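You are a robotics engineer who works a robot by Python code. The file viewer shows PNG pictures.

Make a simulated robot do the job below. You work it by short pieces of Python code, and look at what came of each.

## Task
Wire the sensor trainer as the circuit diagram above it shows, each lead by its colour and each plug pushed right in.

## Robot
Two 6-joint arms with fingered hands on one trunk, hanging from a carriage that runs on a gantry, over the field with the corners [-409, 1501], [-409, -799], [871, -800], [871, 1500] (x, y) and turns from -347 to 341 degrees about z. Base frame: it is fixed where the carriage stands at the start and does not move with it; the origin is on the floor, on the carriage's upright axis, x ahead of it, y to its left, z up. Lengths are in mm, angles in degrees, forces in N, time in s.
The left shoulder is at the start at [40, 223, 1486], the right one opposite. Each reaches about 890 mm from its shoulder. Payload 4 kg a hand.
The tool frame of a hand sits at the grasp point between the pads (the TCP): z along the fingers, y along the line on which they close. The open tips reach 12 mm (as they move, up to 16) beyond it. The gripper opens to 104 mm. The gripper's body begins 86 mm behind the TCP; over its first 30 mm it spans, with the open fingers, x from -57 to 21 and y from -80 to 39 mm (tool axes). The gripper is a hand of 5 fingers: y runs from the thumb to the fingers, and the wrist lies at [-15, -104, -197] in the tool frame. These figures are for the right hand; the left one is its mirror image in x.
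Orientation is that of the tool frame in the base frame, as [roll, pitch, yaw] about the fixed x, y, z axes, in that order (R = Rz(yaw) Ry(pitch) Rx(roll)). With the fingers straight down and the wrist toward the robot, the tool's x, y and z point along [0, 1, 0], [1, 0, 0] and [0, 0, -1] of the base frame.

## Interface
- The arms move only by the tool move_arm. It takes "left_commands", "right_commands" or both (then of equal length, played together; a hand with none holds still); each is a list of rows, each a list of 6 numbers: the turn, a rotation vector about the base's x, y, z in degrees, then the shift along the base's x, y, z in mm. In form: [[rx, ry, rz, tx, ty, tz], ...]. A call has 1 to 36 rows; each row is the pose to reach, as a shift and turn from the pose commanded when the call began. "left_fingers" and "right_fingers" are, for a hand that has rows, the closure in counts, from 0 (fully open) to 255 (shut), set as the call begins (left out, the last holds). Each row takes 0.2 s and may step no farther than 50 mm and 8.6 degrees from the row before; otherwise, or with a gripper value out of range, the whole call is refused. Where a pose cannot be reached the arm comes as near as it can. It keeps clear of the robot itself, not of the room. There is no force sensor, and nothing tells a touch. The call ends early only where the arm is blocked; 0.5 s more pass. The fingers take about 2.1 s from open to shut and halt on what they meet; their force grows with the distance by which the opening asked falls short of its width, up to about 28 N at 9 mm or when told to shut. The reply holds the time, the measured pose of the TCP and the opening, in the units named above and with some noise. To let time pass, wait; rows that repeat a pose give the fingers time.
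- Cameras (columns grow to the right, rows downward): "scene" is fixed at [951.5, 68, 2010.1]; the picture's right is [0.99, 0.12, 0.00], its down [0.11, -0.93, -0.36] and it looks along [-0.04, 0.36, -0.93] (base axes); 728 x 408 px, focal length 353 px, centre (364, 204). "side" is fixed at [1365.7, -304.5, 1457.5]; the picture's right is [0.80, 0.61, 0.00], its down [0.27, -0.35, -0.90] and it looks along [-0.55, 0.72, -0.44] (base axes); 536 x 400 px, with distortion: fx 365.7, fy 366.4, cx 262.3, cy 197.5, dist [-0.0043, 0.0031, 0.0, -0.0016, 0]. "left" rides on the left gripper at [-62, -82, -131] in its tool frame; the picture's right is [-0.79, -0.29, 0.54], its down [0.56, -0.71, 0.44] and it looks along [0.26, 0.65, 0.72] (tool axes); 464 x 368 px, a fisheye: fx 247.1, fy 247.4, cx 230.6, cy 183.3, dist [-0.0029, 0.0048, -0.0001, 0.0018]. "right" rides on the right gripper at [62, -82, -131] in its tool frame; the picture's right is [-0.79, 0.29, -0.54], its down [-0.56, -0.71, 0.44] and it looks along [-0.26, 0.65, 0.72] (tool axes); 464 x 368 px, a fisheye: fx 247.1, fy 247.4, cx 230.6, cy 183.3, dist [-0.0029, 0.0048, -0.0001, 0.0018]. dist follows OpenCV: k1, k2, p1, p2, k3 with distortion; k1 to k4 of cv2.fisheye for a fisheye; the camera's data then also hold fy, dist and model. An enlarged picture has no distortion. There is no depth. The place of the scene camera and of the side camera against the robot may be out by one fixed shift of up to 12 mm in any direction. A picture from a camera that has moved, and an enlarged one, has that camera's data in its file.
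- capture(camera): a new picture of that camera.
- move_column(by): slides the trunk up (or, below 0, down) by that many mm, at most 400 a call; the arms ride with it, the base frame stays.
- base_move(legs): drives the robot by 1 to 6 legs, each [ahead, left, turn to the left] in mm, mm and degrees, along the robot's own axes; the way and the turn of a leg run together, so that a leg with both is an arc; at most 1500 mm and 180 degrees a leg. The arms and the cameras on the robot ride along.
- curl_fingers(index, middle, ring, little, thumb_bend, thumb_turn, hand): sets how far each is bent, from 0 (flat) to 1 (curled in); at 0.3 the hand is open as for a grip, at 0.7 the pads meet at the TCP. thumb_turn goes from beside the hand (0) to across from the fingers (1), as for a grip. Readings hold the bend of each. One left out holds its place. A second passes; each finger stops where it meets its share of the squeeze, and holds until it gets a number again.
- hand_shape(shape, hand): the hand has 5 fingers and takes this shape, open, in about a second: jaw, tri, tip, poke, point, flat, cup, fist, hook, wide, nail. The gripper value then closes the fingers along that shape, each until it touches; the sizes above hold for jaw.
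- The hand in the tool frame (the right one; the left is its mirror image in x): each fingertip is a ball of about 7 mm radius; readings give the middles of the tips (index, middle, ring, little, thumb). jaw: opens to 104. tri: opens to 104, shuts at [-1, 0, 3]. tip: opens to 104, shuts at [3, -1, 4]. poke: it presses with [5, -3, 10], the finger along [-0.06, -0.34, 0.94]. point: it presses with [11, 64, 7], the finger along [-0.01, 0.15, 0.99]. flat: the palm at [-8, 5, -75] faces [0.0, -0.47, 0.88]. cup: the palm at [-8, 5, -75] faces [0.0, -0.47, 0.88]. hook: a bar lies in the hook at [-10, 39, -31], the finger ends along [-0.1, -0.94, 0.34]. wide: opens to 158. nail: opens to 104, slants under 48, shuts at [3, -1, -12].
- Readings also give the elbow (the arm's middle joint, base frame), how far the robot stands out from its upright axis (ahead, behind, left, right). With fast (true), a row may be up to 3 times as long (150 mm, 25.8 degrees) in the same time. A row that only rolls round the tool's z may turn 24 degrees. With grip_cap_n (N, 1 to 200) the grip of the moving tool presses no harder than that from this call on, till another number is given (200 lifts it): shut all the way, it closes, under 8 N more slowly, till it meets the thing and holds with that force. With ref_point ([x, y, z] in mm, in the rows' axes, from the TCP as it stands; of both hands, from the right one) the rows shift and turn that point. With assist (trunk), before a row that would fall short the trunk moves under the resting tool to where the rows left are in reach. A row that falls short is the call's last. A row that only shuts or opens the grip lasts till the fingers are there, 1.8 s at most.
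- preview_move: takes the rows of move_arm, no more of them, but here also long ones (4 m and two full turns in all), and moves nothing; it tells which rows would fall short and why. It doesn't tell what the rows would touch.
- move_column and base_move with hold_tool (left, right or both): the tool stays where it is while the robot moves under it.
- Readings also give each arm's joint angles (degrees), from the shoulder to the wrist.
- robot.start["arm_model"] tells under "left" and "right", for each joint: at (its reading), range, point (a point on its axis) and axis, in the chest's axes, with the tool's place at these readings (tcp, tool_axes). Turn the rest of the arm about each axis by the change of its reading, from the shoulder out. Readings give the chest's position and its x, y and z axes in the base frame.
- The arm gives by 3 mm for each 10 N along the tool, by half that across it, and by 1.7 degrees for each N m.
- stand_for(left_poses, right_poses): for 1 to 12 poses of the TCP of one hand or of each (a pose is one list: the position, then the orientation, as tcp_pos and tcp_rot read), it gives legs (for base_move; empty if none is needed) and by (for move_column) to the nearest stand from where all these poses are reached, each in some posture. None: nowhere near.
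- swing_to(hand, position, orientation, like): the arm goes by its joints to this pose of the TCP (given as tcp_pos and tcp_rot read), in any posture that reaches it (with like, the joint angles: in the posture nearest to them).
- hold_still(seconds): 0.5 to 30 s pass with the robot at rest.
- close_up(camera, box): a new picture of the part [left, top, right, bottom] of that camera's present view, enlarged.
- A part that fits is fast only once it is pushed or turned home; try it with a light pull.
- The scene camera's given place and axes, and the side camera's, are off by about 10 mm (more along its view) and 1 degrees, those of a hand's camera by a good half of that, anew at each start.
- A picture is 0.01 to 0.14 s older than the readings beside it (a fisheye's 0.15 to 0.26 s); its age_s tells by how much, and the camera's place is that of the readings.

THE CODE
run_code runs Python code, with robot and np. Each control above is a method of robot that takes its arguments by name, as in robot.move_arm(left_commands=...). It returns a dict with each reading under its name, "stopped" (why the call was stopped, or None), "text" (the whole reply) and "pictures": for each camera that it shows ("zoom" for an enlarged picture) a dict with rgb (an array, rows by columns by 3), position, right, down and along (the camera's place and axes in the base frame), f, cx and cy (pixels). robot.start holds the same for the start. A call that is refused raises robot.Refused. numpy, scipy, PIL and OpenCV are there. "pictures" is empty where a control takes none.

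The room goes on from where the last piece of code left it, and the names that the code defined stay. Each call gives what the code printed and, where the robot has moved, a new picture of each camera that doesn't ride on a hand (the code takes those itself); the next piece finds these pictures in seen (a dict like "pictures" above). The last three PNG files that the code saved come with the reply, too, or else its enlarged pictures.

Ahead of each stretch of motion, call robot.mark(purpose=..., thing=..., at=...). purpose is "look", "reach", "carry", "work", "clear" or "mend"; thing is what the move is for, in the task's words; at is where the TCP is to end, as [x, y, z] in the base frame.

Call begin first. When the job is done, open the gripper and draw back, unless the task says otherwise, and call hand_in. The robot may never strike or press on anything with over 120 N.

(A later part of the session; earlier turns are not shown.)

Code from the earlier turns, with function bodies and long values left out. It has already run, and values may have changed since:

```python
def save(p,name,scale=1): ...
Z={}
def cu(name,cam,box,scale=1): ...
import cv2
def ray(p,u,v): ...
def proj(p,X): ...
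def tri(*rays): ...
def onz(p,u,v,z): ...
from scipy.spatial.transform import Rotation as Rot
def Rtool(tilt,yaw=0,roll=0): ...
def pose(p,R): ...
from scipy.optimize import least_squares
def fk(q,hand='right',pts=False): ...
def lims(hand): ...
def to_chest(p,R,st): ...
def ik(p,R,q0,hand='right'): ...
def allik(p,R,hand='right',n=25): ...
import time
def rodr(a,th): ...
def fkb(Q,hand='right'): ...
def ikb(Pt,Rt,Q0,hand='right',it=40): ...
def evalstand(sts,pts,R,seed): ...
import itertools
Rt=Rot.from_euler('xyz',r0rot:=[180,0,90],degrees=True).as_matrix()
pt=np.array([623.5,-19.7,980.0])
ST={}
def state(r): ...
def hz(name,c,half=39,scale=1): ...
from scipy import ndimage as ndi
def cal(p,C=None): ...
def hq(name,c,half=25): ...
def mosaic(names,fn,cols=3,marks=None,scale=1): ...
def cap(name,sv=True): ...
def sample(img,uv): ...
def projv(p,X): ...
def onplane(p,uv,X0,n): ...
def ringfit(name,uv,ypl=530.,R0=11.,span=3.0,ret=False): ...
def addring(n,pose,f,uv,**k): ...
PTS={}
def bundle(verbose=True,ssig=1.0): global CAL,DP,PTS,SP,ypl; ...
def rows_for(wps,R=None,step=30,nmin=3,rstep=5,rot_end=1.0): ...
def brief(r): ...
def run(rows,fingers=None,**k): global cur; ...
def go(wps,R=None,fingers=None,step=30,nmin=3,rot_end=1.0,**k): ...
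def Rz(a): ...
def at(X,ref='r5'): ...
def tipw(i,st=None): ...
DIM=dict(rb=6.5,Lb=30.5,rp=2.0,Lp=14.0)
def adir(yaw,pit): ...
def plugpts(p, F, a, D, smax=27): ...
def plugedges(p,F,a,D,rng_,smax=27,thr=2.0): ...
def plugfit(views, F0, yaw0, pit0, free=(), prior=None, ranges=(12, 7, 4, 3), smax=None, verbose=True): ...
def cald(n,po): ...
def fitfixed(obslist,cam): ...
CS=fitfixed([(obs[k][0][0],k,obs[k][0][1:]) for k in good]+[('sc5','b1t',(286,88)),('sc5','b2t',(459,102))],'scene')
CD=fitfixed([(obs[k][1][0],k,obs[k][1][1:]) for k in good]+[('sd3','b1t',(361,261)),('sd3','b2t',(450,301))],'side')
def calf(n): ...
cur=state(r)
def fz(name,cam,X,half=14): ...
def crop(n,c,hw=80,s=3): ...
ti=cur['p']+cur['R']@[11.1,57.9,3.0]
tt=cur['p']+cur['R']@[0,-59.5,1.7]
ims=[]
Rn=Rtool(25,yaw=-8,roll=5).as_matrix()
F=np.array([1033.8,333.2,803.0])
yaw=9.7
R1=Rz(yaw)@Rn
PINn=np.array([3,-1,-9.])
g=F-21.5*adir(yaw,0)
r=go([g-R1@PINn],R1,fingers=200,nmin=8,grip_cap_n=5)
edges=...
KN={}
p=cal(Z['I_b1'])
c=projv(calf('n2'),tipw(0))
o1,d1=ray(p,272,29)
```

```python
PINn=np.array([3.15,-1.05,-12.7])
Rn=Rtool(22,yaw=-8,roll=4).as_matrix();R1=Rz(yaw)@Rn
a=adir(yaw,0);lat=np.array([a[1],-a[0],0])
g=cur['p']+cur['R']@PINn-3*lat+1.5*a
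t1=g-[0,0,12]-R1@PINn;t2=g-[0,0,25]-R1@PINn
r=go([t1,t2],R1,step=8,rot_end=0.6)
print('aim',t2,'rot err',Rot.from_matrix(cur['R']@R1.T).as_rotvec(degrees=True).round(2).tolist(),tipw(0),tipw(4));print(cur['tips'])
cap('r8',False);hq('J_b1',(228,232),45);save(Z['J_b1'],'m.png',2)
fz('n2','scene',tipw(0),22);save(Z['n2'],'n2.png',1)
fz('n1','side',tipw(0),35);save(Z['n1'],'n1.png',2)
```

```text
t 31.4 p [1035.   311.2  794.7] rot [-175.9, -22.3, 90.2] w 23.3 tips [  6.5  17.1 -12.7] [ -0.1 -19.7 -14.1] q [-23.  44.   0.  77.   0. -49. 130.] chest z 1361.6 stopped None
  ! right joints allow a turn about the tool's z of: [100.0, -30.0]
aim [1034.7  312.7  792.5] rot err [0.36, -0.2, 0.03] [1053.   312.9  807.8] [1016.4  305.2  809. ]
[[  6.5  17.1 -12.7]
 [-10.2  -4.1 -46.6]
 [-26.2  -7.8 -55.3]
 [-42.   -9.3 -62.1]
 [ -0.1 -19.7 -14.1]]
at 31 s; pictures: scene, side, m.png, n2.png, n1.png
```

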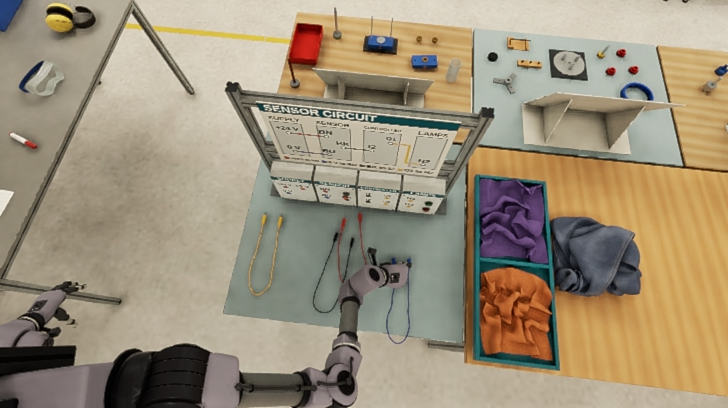

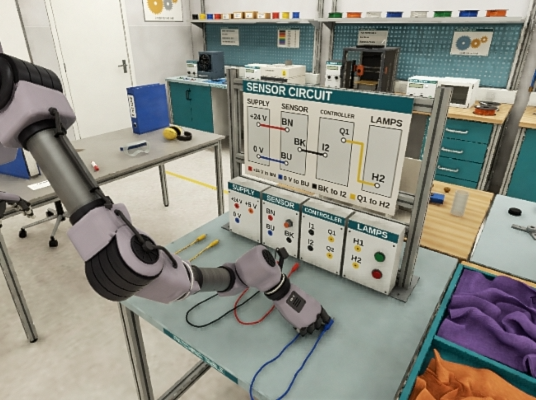

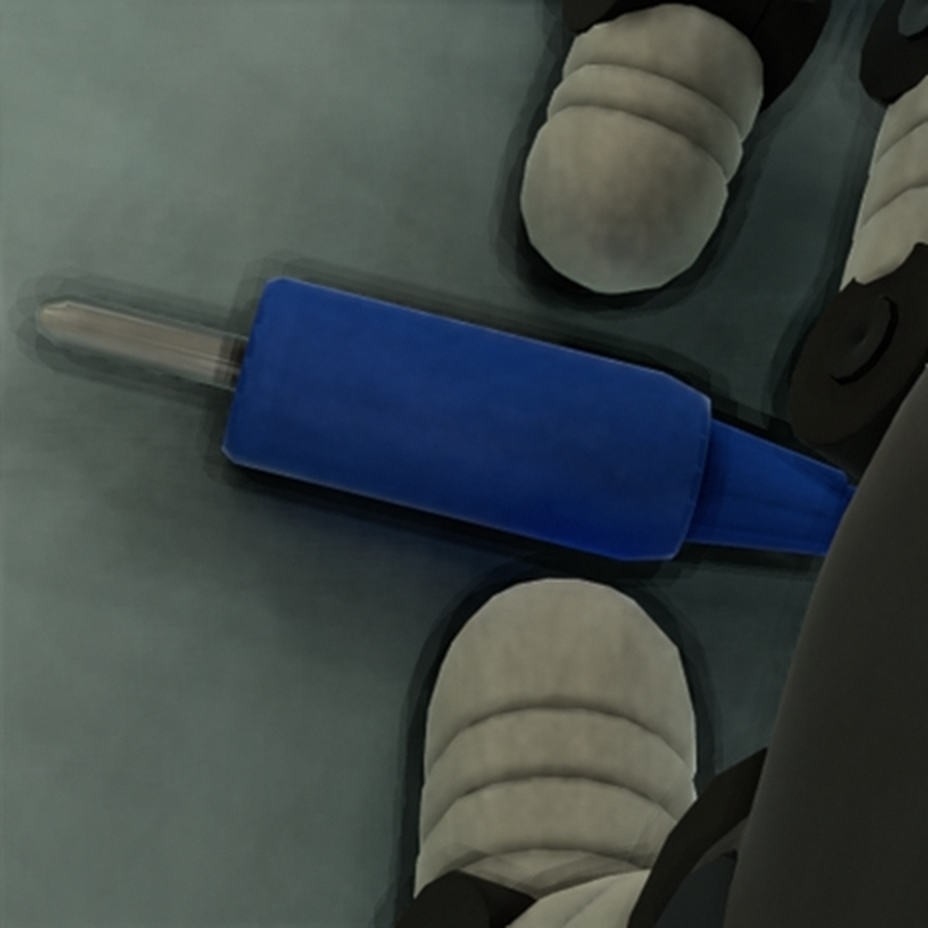

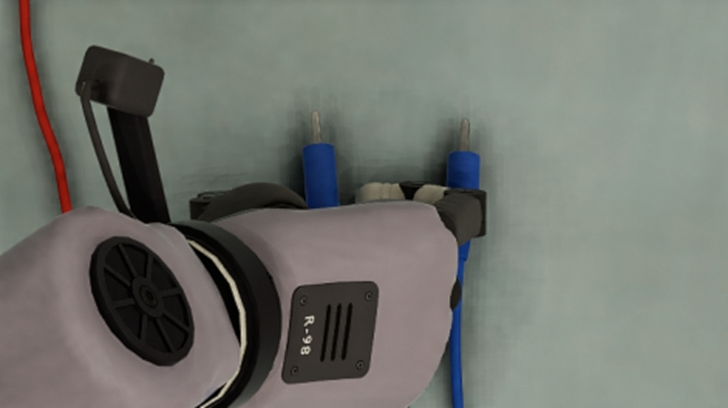

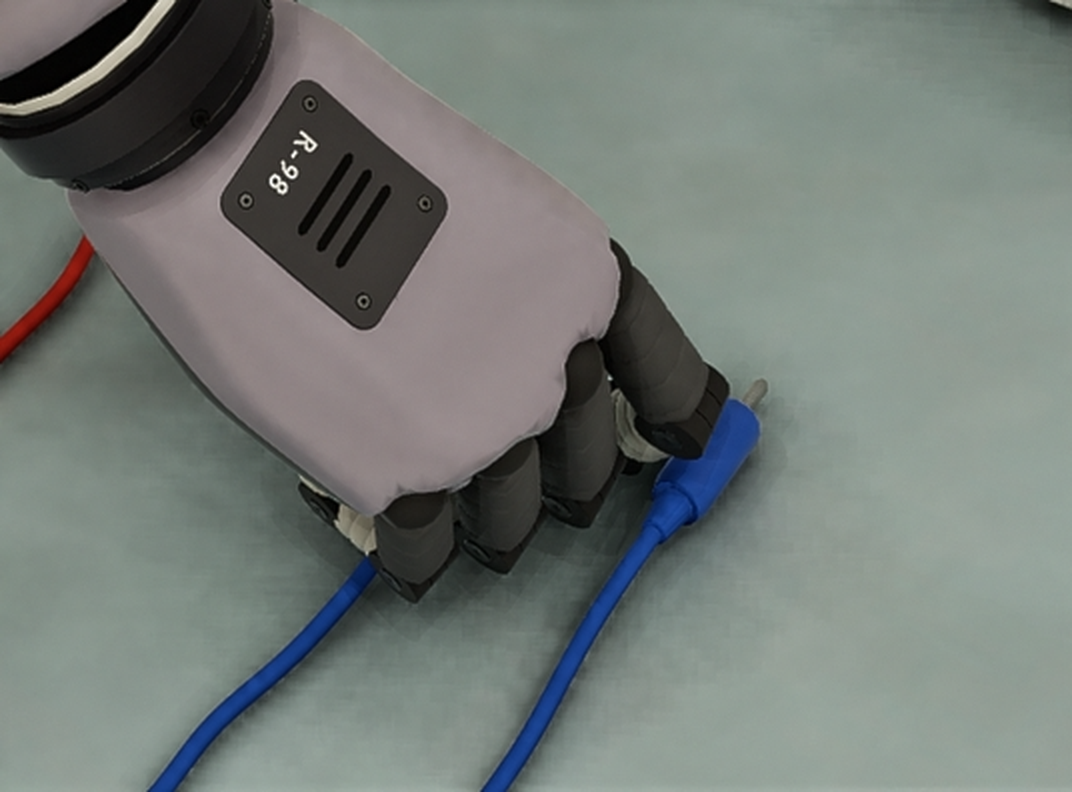

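```python
d=3.5*a
r=run([[0,0,0,*map(float,d*0.6)],[0,0,0,*map(float,d)]])
r=run([[0,0,0,0,0,0]]*3,fingers=255,grip_cap_n=5)
print(tipw(0),tipw(4))
time.sleep(0.5)
hq('K_b1',(228,232),45);save(Z['K_b1'],'m.png',2)
fz('n2','scene',tipw(0),22);save(Z['n2'],'n2.png',1)
```

```text
t 32.3 p [1035.8  315.3  795.6] rot [-175.9, -22.1, 90.4] w 23.2 tips [  7.2  16.9 -12.3] [ -0.1 -17.5 -14.6] q [-22.  43.   0.  76.   1. -49. 129.] chest z 1361.4 stopped None
  ! right joints allow a turn about the tool's z of: [100.0, -30.0]
t 33.4 p [1035.3  315.3  795.2] rot [-175.9, -22.1, 90.4] w 10.5 tips [  7.1   9.8 -12.4] [  1.  -15.2 -14. ] q [-22.  43.   0.  76.   1. -49. 129.] chest z 1361.4 stopped None
  ! right joints allow a turn about the tool's z of: [100.0, -30.0]
[1045.9  317.6  808.7] [1021.2  310.5  809.5]
at 33 s; pictures: scene, side, m.png, n2.png
```

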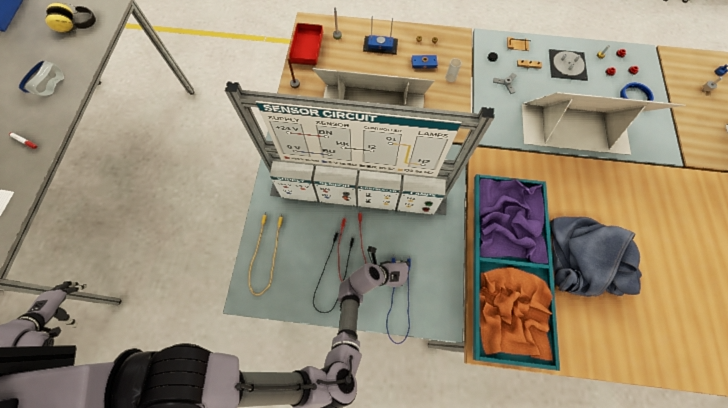

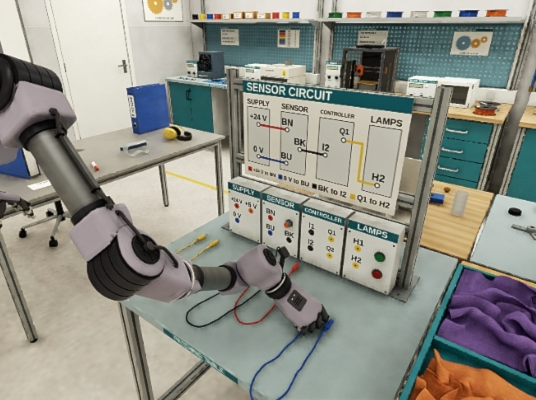

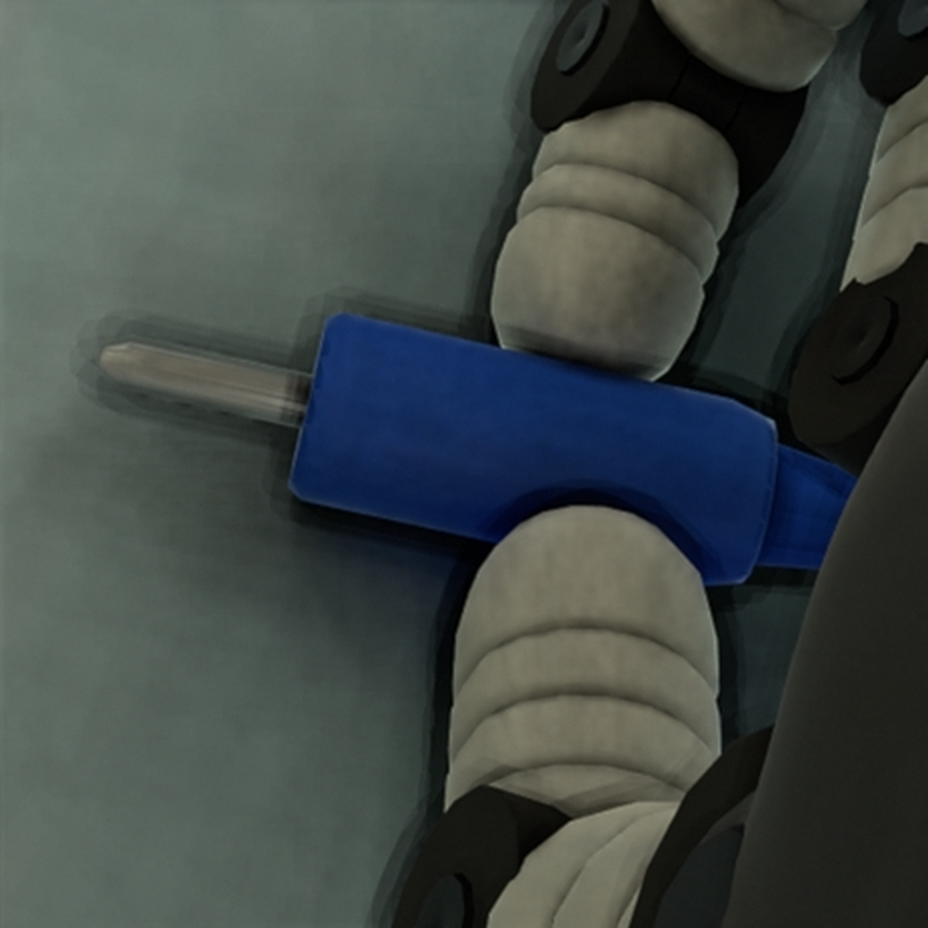

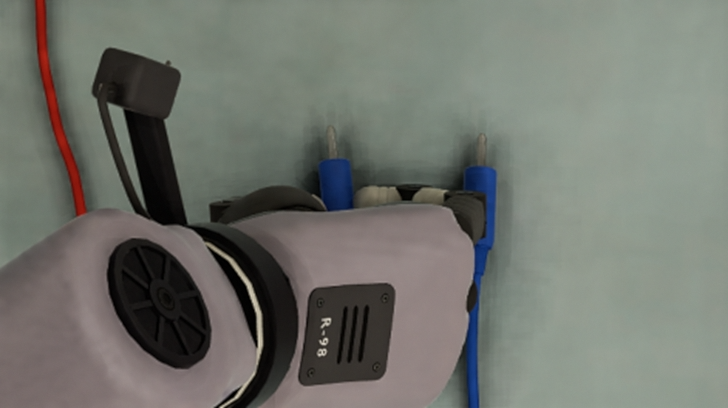

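```python
robot.mark(purpose="carry",thing="blue lead's first plug to socket BU",at=[775,495,850])
xK,imsK=plugfit([cal(Z['K_b1'])],[1033.8,333.2,803],10,0,prior=lambda x:[x[4]/0.05,(x[2]-803)/0.02],smax=[26],ranges=(20,12,7,4,3))
r=run([[0,0,0,0,0,z] for z in (6,14,22,30,40)])
time.sleep(0.5)
hq('L_b1',(228,232),45)
mosaic([imsK[0],cv2.resize(np.ascontiguousarray(Z['L_b1']['rgb']),None,fx=2,fy=2)],'m.png',cols=2)
fz('n2','scene',tipw(0),22);save(Z['n2'],'n2.png',1)
fz('n1','side',tipw(0),35);save(Z['n1'],'n1.png',2)
```

```text
F [1031.76, 334.42, 803.0] yaw/pitch [11.34, -0.0] {} n 55 inl 48 med 0.49
t 34.9 p [1034.2  315.8  832.2] rot [-176.0, -22.2, 90.4] w 7.7 tips [  7.1   9.8 -12.4] [  0.5 -14.  -13.8] q [-29.  50.   0.  86.   5. -53. 134.] chest z 1361.4 stopped None
  ! right joints allow a turn about the tool's z of: [100.0, -40.0]
at 35 s; pictures: scene, side, m.png, n2.png, n1.png
```

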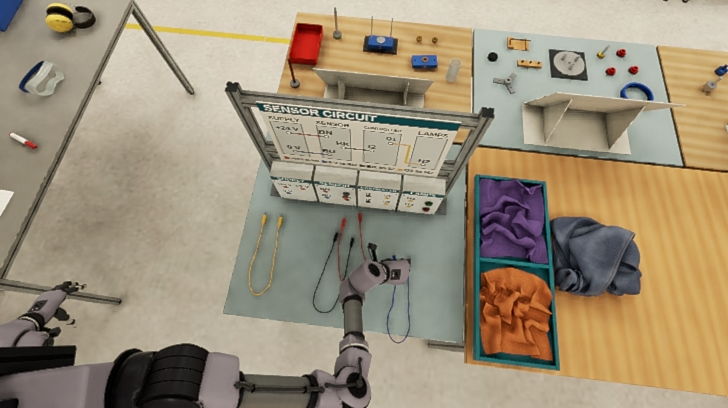

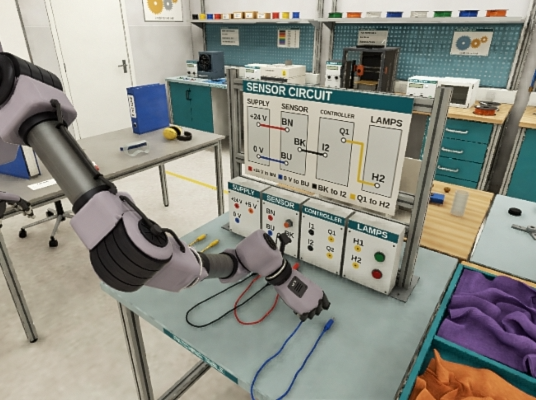

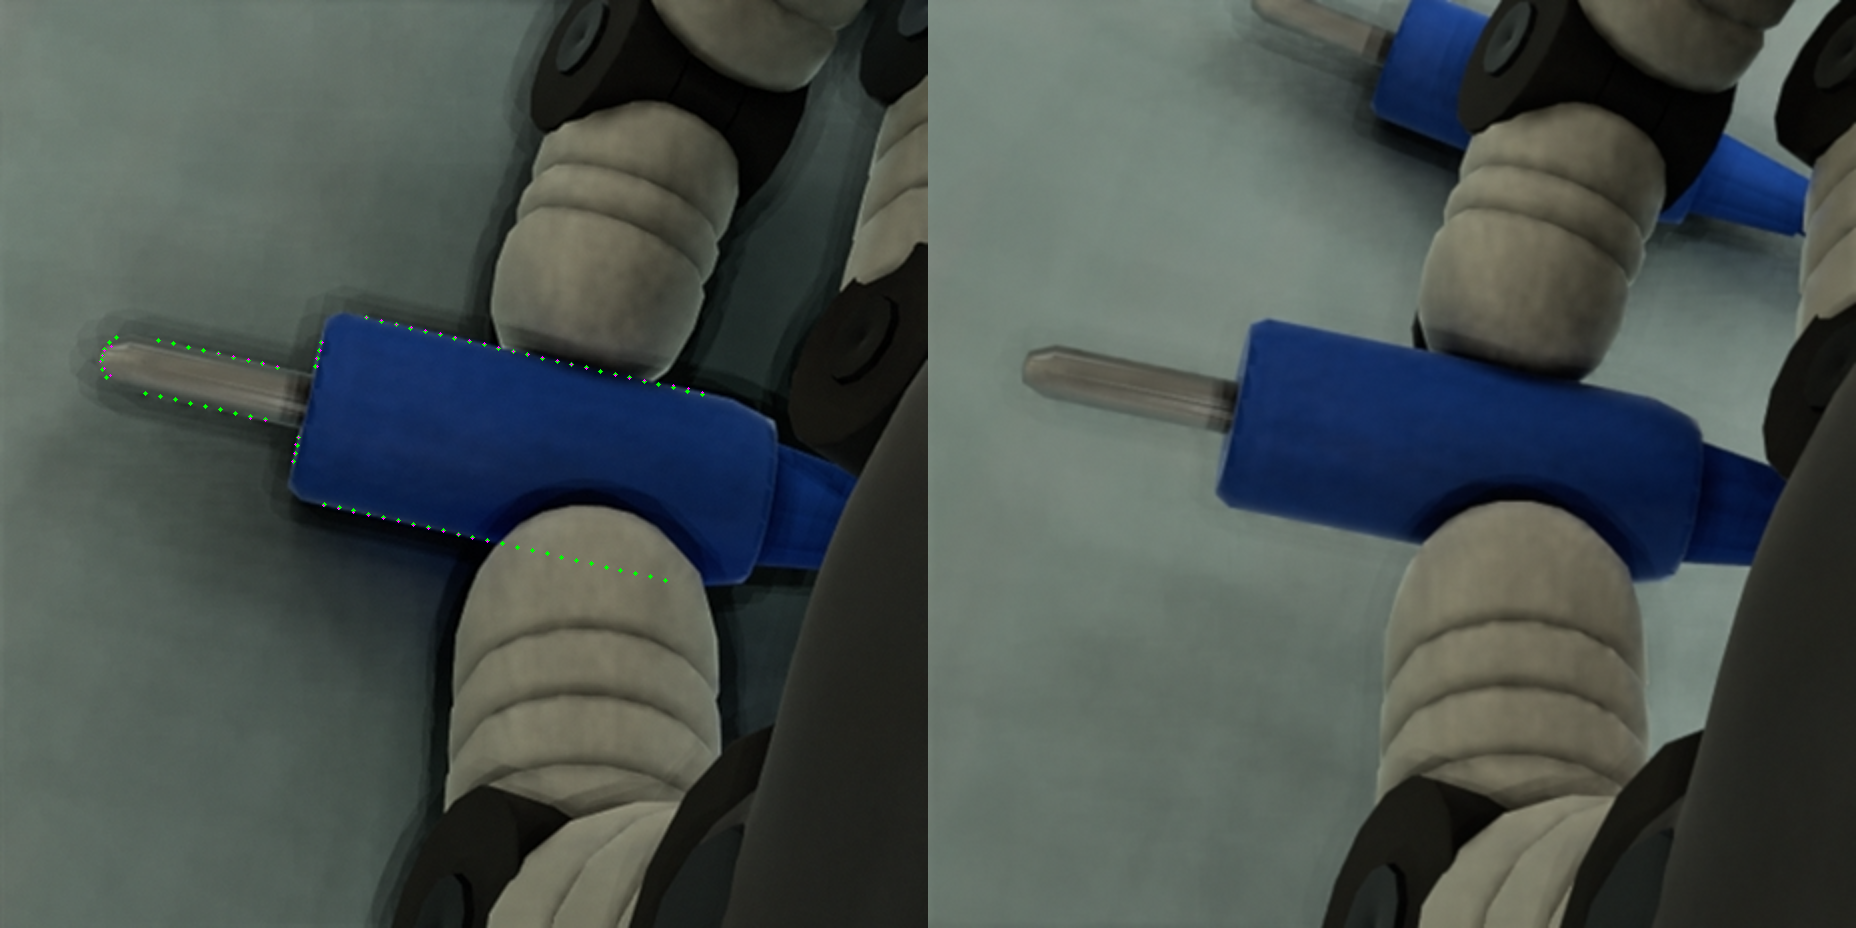

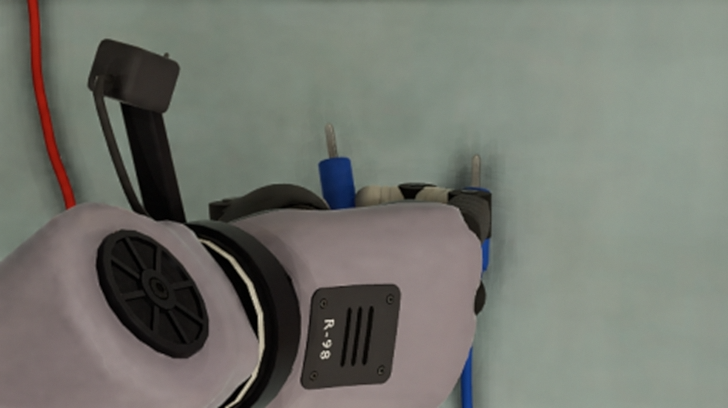

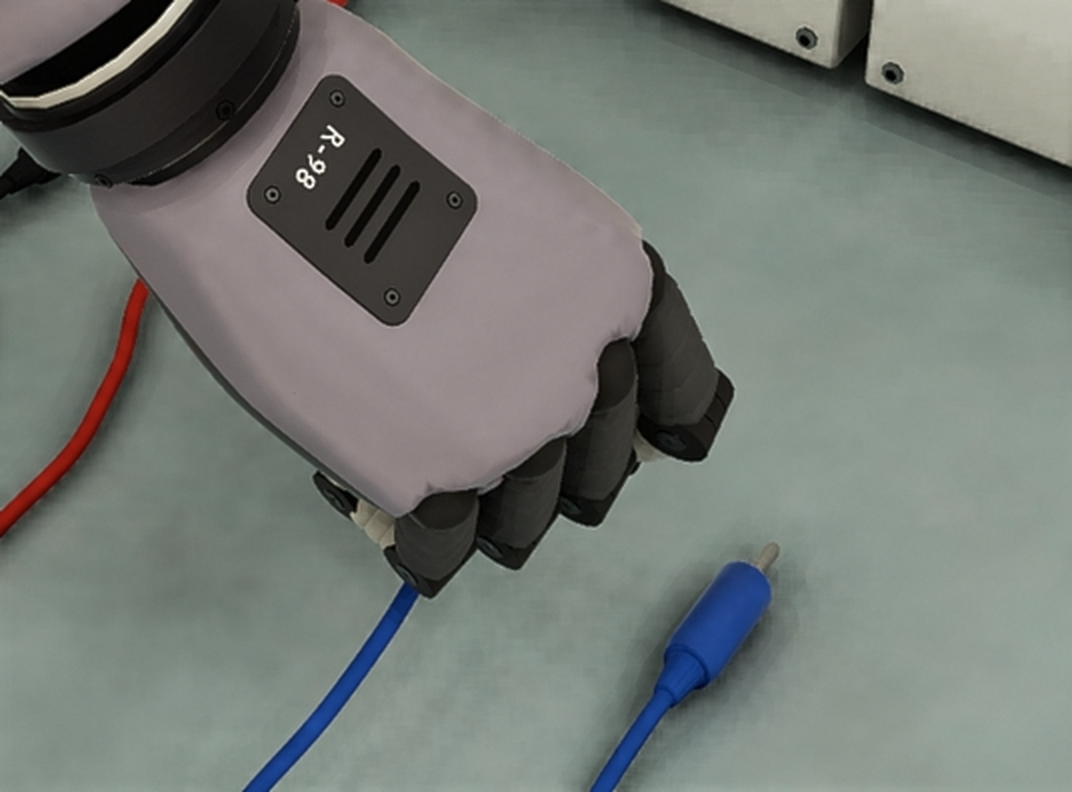

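```python
def plugedges(p,F,a,D,rng_,smax=27,thr=2.0):
    X,N,K=plugpts(p,F,a,D,smax);uv=projv(p,X);nn=projv(p,X+0.1*N)-uv
    ax=projv(p,X+0.1*a)-uv;ax/=np.linalg.norm(ax,axis=1,keepdims=True)
    side=K<2;nn[side]-=(nn[side]*ax[side]).sum(1,keepdims=True)*ax[side];nn/=np.linalg.norm(nn,axis=1,keepdims=True)
    if p['f']/np.linalg.norm(F-p['position'])<5: rng_=max(2,rng_*0.4)
    ts=np.arange(-rng_-3,rng_+3.01,0.125);tg=np.c_[-nn[:,1],nn[:,0]]
    v=np.mean([sample(p['rgb'],uv[:,None]+ts[None,:,None]*nn[:,None]+j*tg[:,None]) for j in(-1.5,0,1.5)],0)
    ch=v-v.mean(-1,keepdims=True)*np.where(np.isin(K,(0,3)),p.get('chroma',0.8),0.3)[:,None,None]
    g=np.linalg.norm(ndi.gaussian_filter1d(ch,8,axis=1,order=1),axis=-1)*8;g[:,:24]=0;g[:,-24:]=0
    k=g.argmax(1);E=uv+ts[k][:,None]*nn;h,w=p['rgb'].shape[:2]
    ok=(g.max(1)>thr)&(k>24)&(k<len(ts)-25)&(E.min(1)>2)&(E[:,0]<w-3)&(E[:,1]<h-3)
    ok&=~np.isin(K,p.get('skip',()))
    return E,nn,ok,K
DIM.update(rb=6.25,rp=1.8,Lp=13.9)
ps=calf('n2');ps['skip']=(1,)
ph=cal(Z['L_b1']);ph['skip']=(1,)
F0=xK[:3]+cur['p']-ST['K_b1']['p']
xL,ims=plugfit([ph,ps],F0,11,5,smax=[26,13],ranges=(20,12,7,4,3))
print('in tool: F',cur['R'].T@(xL[:3]-cur['p']),'axis',(cur['R'].T@adir(*xL[3:5])).round(3).tolist())
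sk=ST['K_b1'];print('on table: F',sk['R'].T@(xK[:3]-sk['p']),'axis',(sk['R'].T@adir(*xK[3:5])).round(3).tolist())
c=projv(ps,xL[:3])*2
mosaic([ims[0],cv2.resize(ims[1][int(c[1])-116:int(c[1])+116,int(c[0])-116:int(c[0])+116],None,fx=4,fy=4,interpolation=cv2.INTER_CUBIC)],'m.png',cols=2)
def cambox(p,lo=(-12,-12,-24),hi=(12,12,-2)):
    A=np.array([p['right'],p['down'],p['along']]).T
    return np.array([p['position']+A@np.array(v) for v in itertools.product(*zip(lo,hi))])
fz('c1','side',ph['position'],25);fz('c2','scene',ph['position'],25)
ims=[]
for n in('c1','c2'):
    p=calf(n);c=projv(p,ph['position']);im,o=crop(n,c,116,4);B=(projv(p,cambox(ph))-o)*4
    for i in range(8):
        for j in range(i):
            if bin(i^j).count('1')==1: cv2.line(im,tuple(B[i].astype(int).tolist()),tuple(B[j].astype(int).tolist()),(0,255,0),1)
    cv2.circle(im,tuple(((c-o)*4).astype(int).tolist()),4,(255,0,0),-1);ims.append(im)
mosaic(ims,'m2.png',cols=2)
```

```text
F [1032.68, 333.25, 841.43] yaw/pitch [11.56, -1.26] {} n 80 inl 47 med 0.87
in tool: F [19.7 -1.5 -1.8] axis [0.9, -0.166, 0.404]
on table: F [20.7 -3.4  0.2] axis [0.91, -0.163, 0.382]
at 35 s; pictures: m.png, m2.png
```

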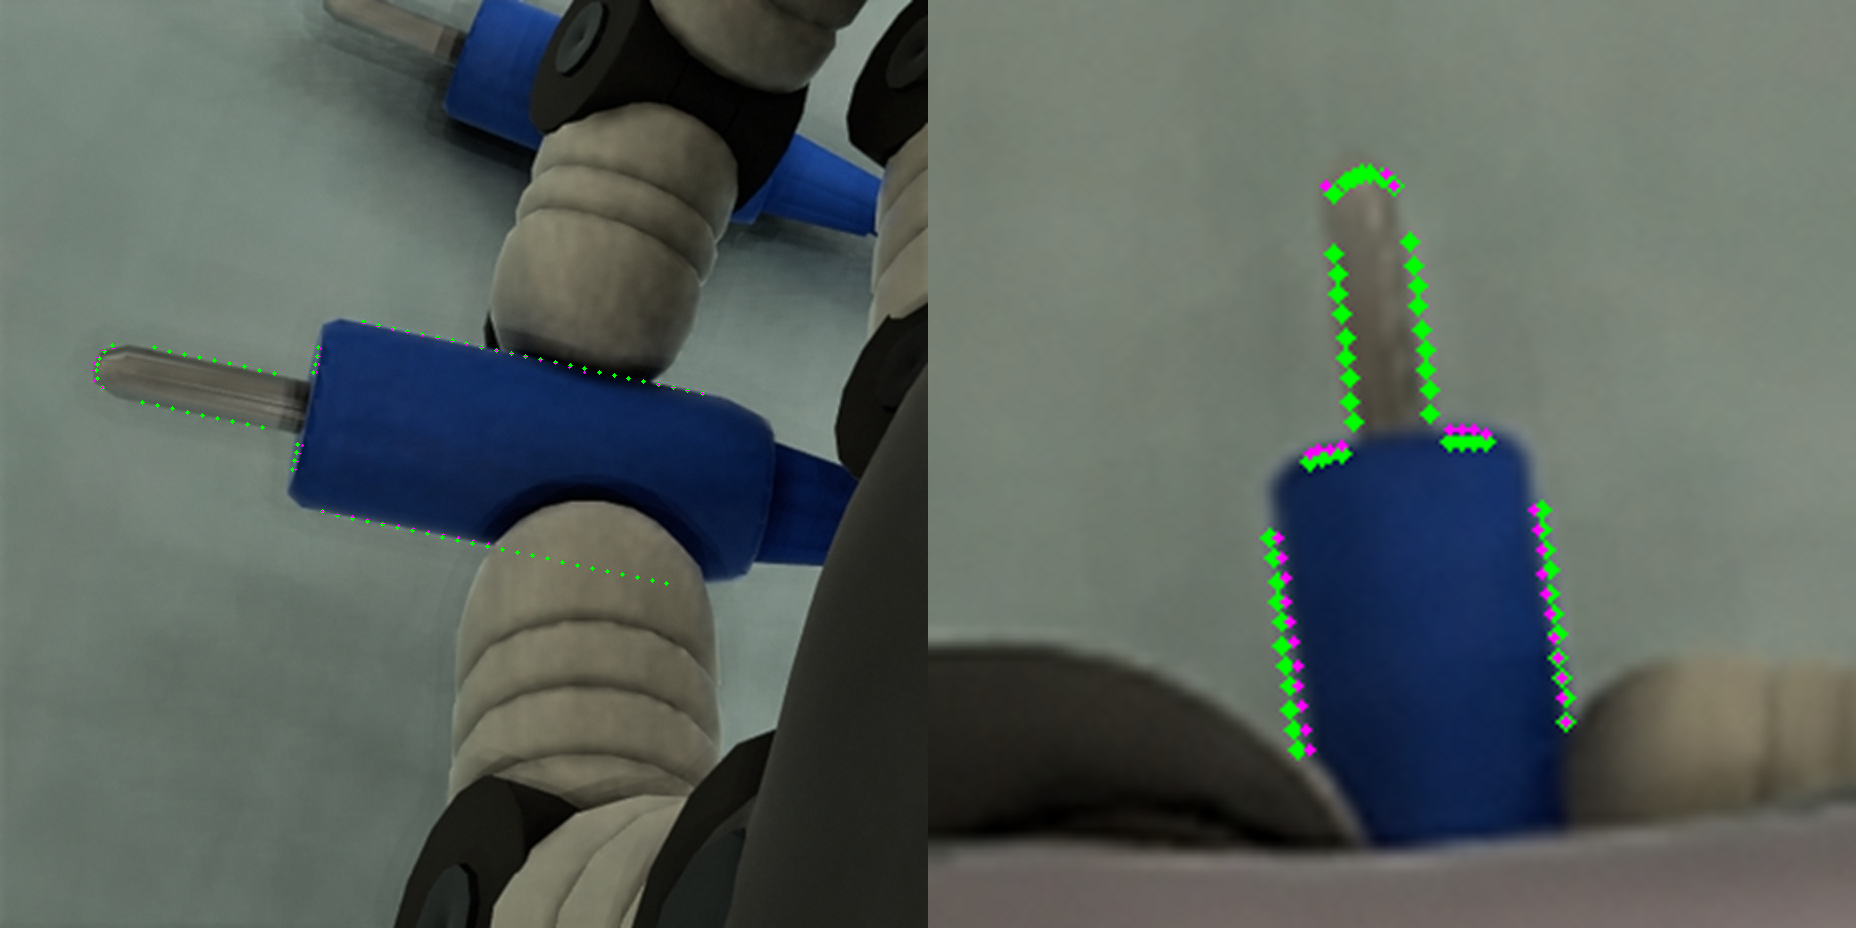

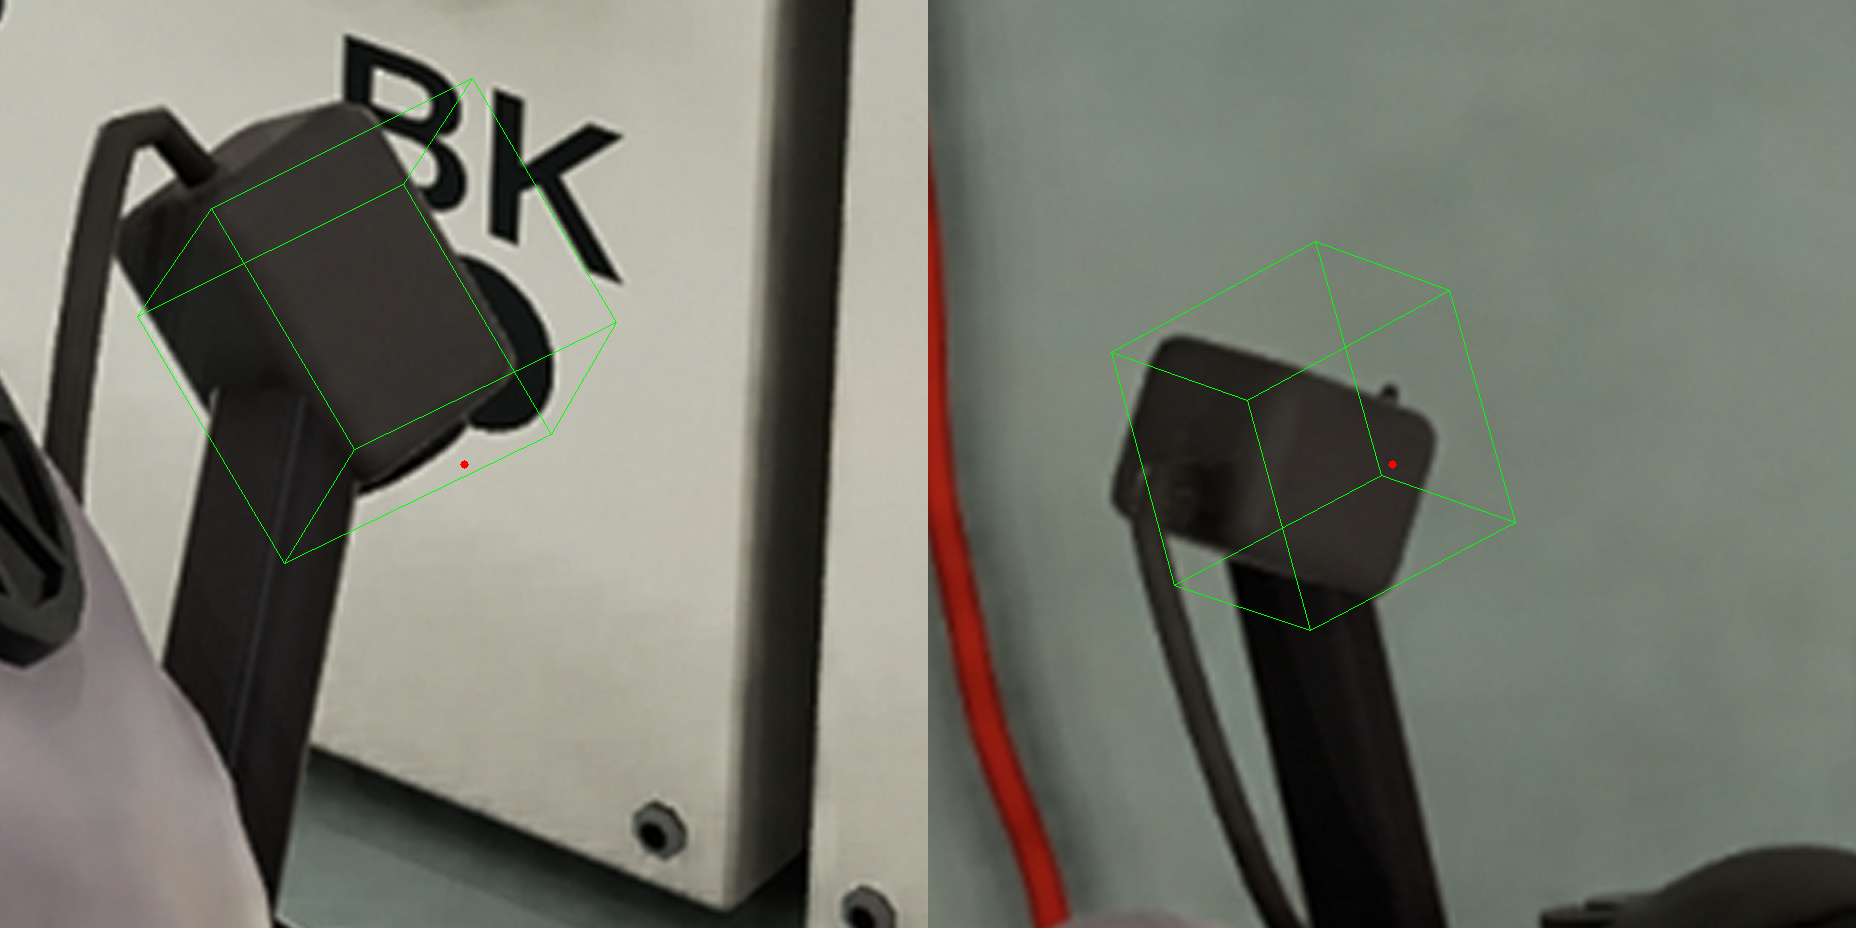

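```python
PTS['24']=np.array([636.4,512.8,913.5]);PTS['0']=np.array([636.5,512.7,858.1])
def Rfor(at_,Ft,camang):
    # tool orientation with the plug axis along +y and the camera camang degrees left of the vertical
    at_=at_/np.linalg.norm(at_);c=np.array([66.1,-78.9,-132.3])-Ft;c-=(c@at_)*at_;c/=np.linalg.norm(c)
    cb=np.array([-np.sin(np.radians(camang)),0,np.cos(np.radians(camang))]);y=np.array([0,1.,0])
    return np.array([y,cb,np.cross(y,cb)]).T@np.array([at_,c,np.cross(at_,c)])
at_=np.array([0.905,-0.165,0.393]);at_/=np.linalg.norm(at_);Ft=np.array([20.2,-2.4,-0.8])
R2=Rfor(at_,Ft,18);print(Rot.from_matrix(R2).as_euler('xyz',degrees=True))
T=PTS['BU']-[0,13.9+20,0]-R2@Ft
wps=[[1005,345,880],[900,385,905],[800,415,885],T]
rows=rows_for(wps,R2,step=26,rot_end=0.8);print(len(rows),T)
print(robot.preview_move(right_commands=rows)['text'])
r=run(rows)
time.sleep(0.4)
cap('r9');hq('M_b1',(215,232),45);save(Z['M_b1'],'m.png',2)
fz('n2','scene',PTS['BU']-[0,20,0],22);save(Z['n2'],'n2.png',1)
```

```text
[-168.3  -21.2   76. ]
18 [773.  460.3 849.6]
every row is in reach
right fingertips at the last pose, as now bent (base frame): [[785.0, 460.0, 861.0], [773.0, 431.0, 896.0], [769.0, 412.0, 897.0], [764.0, 397.0, 897.0], [762.0, 458.0, 865.0]]
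t 38.9 p [772.8 461.3 848.8] rot [-168.1, -21.0, 75.8] w 7.7 tips [  7.1   9.8 -12.4] [  0.5 -14.  -13.8] q [ 13.  12.   0.  76. -20. -84. 122.] chest z 1361.4 stopped None
  ! right joints allow a turn about the tool's z of: [60.0, -110.0]
at 39 s; pictures: scene, side, r9.png, m.png, n2.png
```

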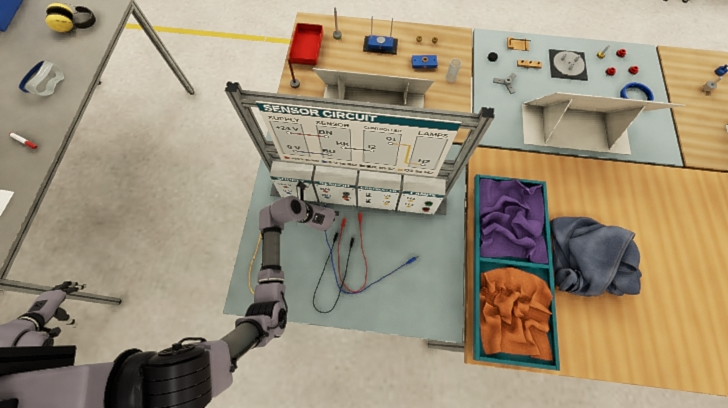

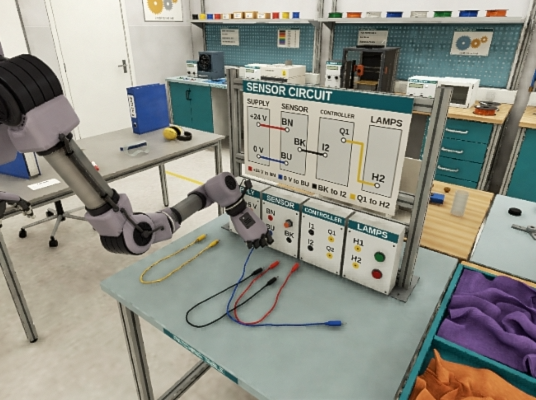

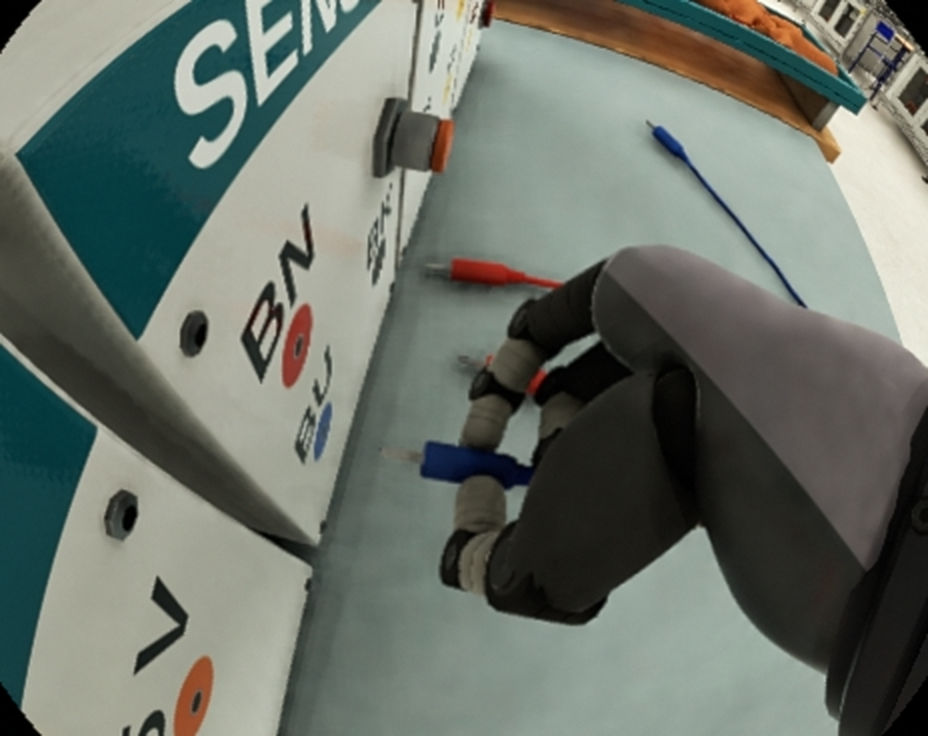

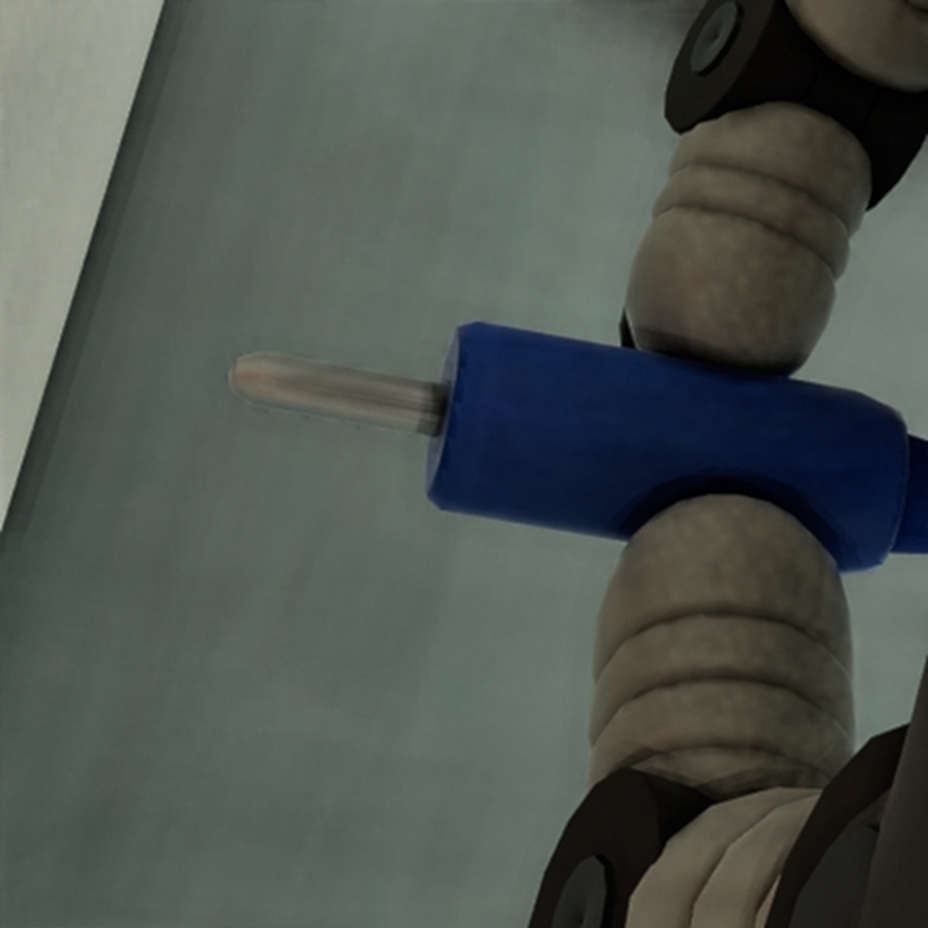

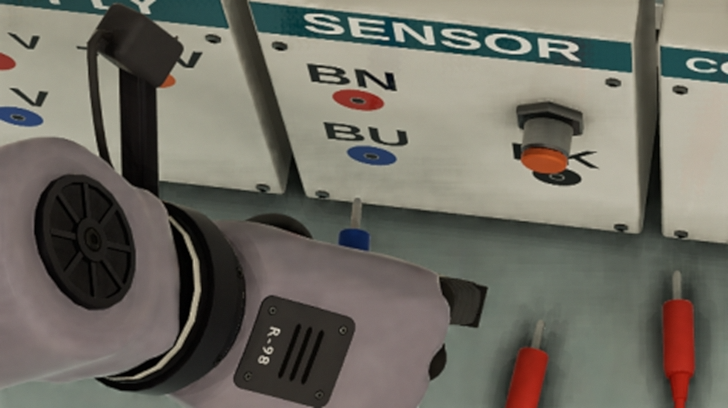

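```python
def ringedges(p,c,R=9.7,span=2.5):
    th=np.linspace(0,2*np.pi,72,endpoint=False);U=np.c_[np.cos(th),0*th,np.sin(th)]
    uv=projv(p,c+R*U);tg=projv(p,c+R*np.c_[np.cos(th+.01),0*th,np.sin(th+.01)])-uv;tg/=np.linalg.norm(tg,axis=1,keepdims=True)
    nn=np.c_[-tg[:,1],tg[:,0]];nn*=np.sign(((uv-projv(p,c))*nn).sum(1))[:,None]
    ts=np.arange(-span-3,span+3.01,0.125);v=sample(p['rgb'],uv[:,None]+ts[None,:,None]*nn[:,None]).min(-1)
    g=ndi.gaussian_filter1d(v,8,axis=1,order=1)*8;g[:,:24]=0;g[:,-24:]=0
    k=g.argmax(1);E=uv+ts[k][:,None]*nn;h,w=p['rgb'].shape[:2]
    ok=(g.max(1)>max(3,0.4*np.median(g.max(1))))&(k>24)&(k<len(ts)-25)&(E.min(1)>2)&(E[:,0]<w-3)&(E[:,1]<h-3)
    return E,nn,ok,U
def ring2d(p,c,spans=(14,8,4,2.5)):
    # image shift and scale that lay the predicted ring on the seen one
    x=np.zeros(3)
    for sp in spans:
        q=dict(p);q['cx']=p['cx']+x[0];q['cy']=p['cy']+x[1]
        E,nn,ok,U=ringedges(q,c,9.7*(1+x[2]),sp)
        f=lambda x:(((projv(p,c+9.7*(1+x[2])*U)+x[:2])-E)*nn).sum(1)[ok]
        s=least_squares(f,x,loss='cauchy',f_scale=max(0.5,sp/5),x_scale=[1,1,.02]);x=s.x
    return projv(p,c)+x[:2],x,np.median(np.abs(s.fun)),(np.abs(s.fun)<1).sum()
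ph=cal(Z['r9'])
for k in ['BU','BN','BK','5']:
    hq('M_'+k,proj(ph,PTS[k]),28);p=cal(Z['M_'+k]);print(k,p['f'],*ring2d(p,PTS[k]))
fz('n2','scene',PTS['BU']-[0,10,0],22)
for k in ['BU','BN']: print('scene',k,*ring2d(calf('n2'),PTS[k],(5,3,2)))
mosaic(['M_BU','M_BN','M_BK','M_5'],'m.png',cols=4,marks={'M_'+k:[projv(cal(Z['M_'+k]),PTS[k])] for k in ['BU','BN','BK','5']})
hq('M_b1',(215,232),34);save(Z['M_b1'],'m2.png',3)
c=projv(calf('n2'),PTS['BU']-[0,20,0]);im,o=crop('n2',c,70,7);print(o);mosaic([im],'m3.png',cols=1)
```

```text
BU 1731.0 [245.2 208.5] [  1.1 -13.7  -0. ] 0.24823274645809776 72
BN 1731.0 [244.1 217.6] [  0.6 -17.   -0. ] 0.41045790632147783 62
BK 1731.0 [241.2 231.6] [ 0.3 -9.9 -0. ] 0.2510746178570638 72
5 881.0 [250.1 263.7] [  4.9 -24.1  -0. ] 0.7427319791524858 46
scene BU [367.6 179.3] [-0.7 -0.4 -0. ] 0.12072175920724468 72
scene BN [354.1 123.8] [-0.5 -1.  -0. ] 0.12441369557353658 72
[290 158]
at 39 s; pictures: m.png, m2.png, m3.png
```

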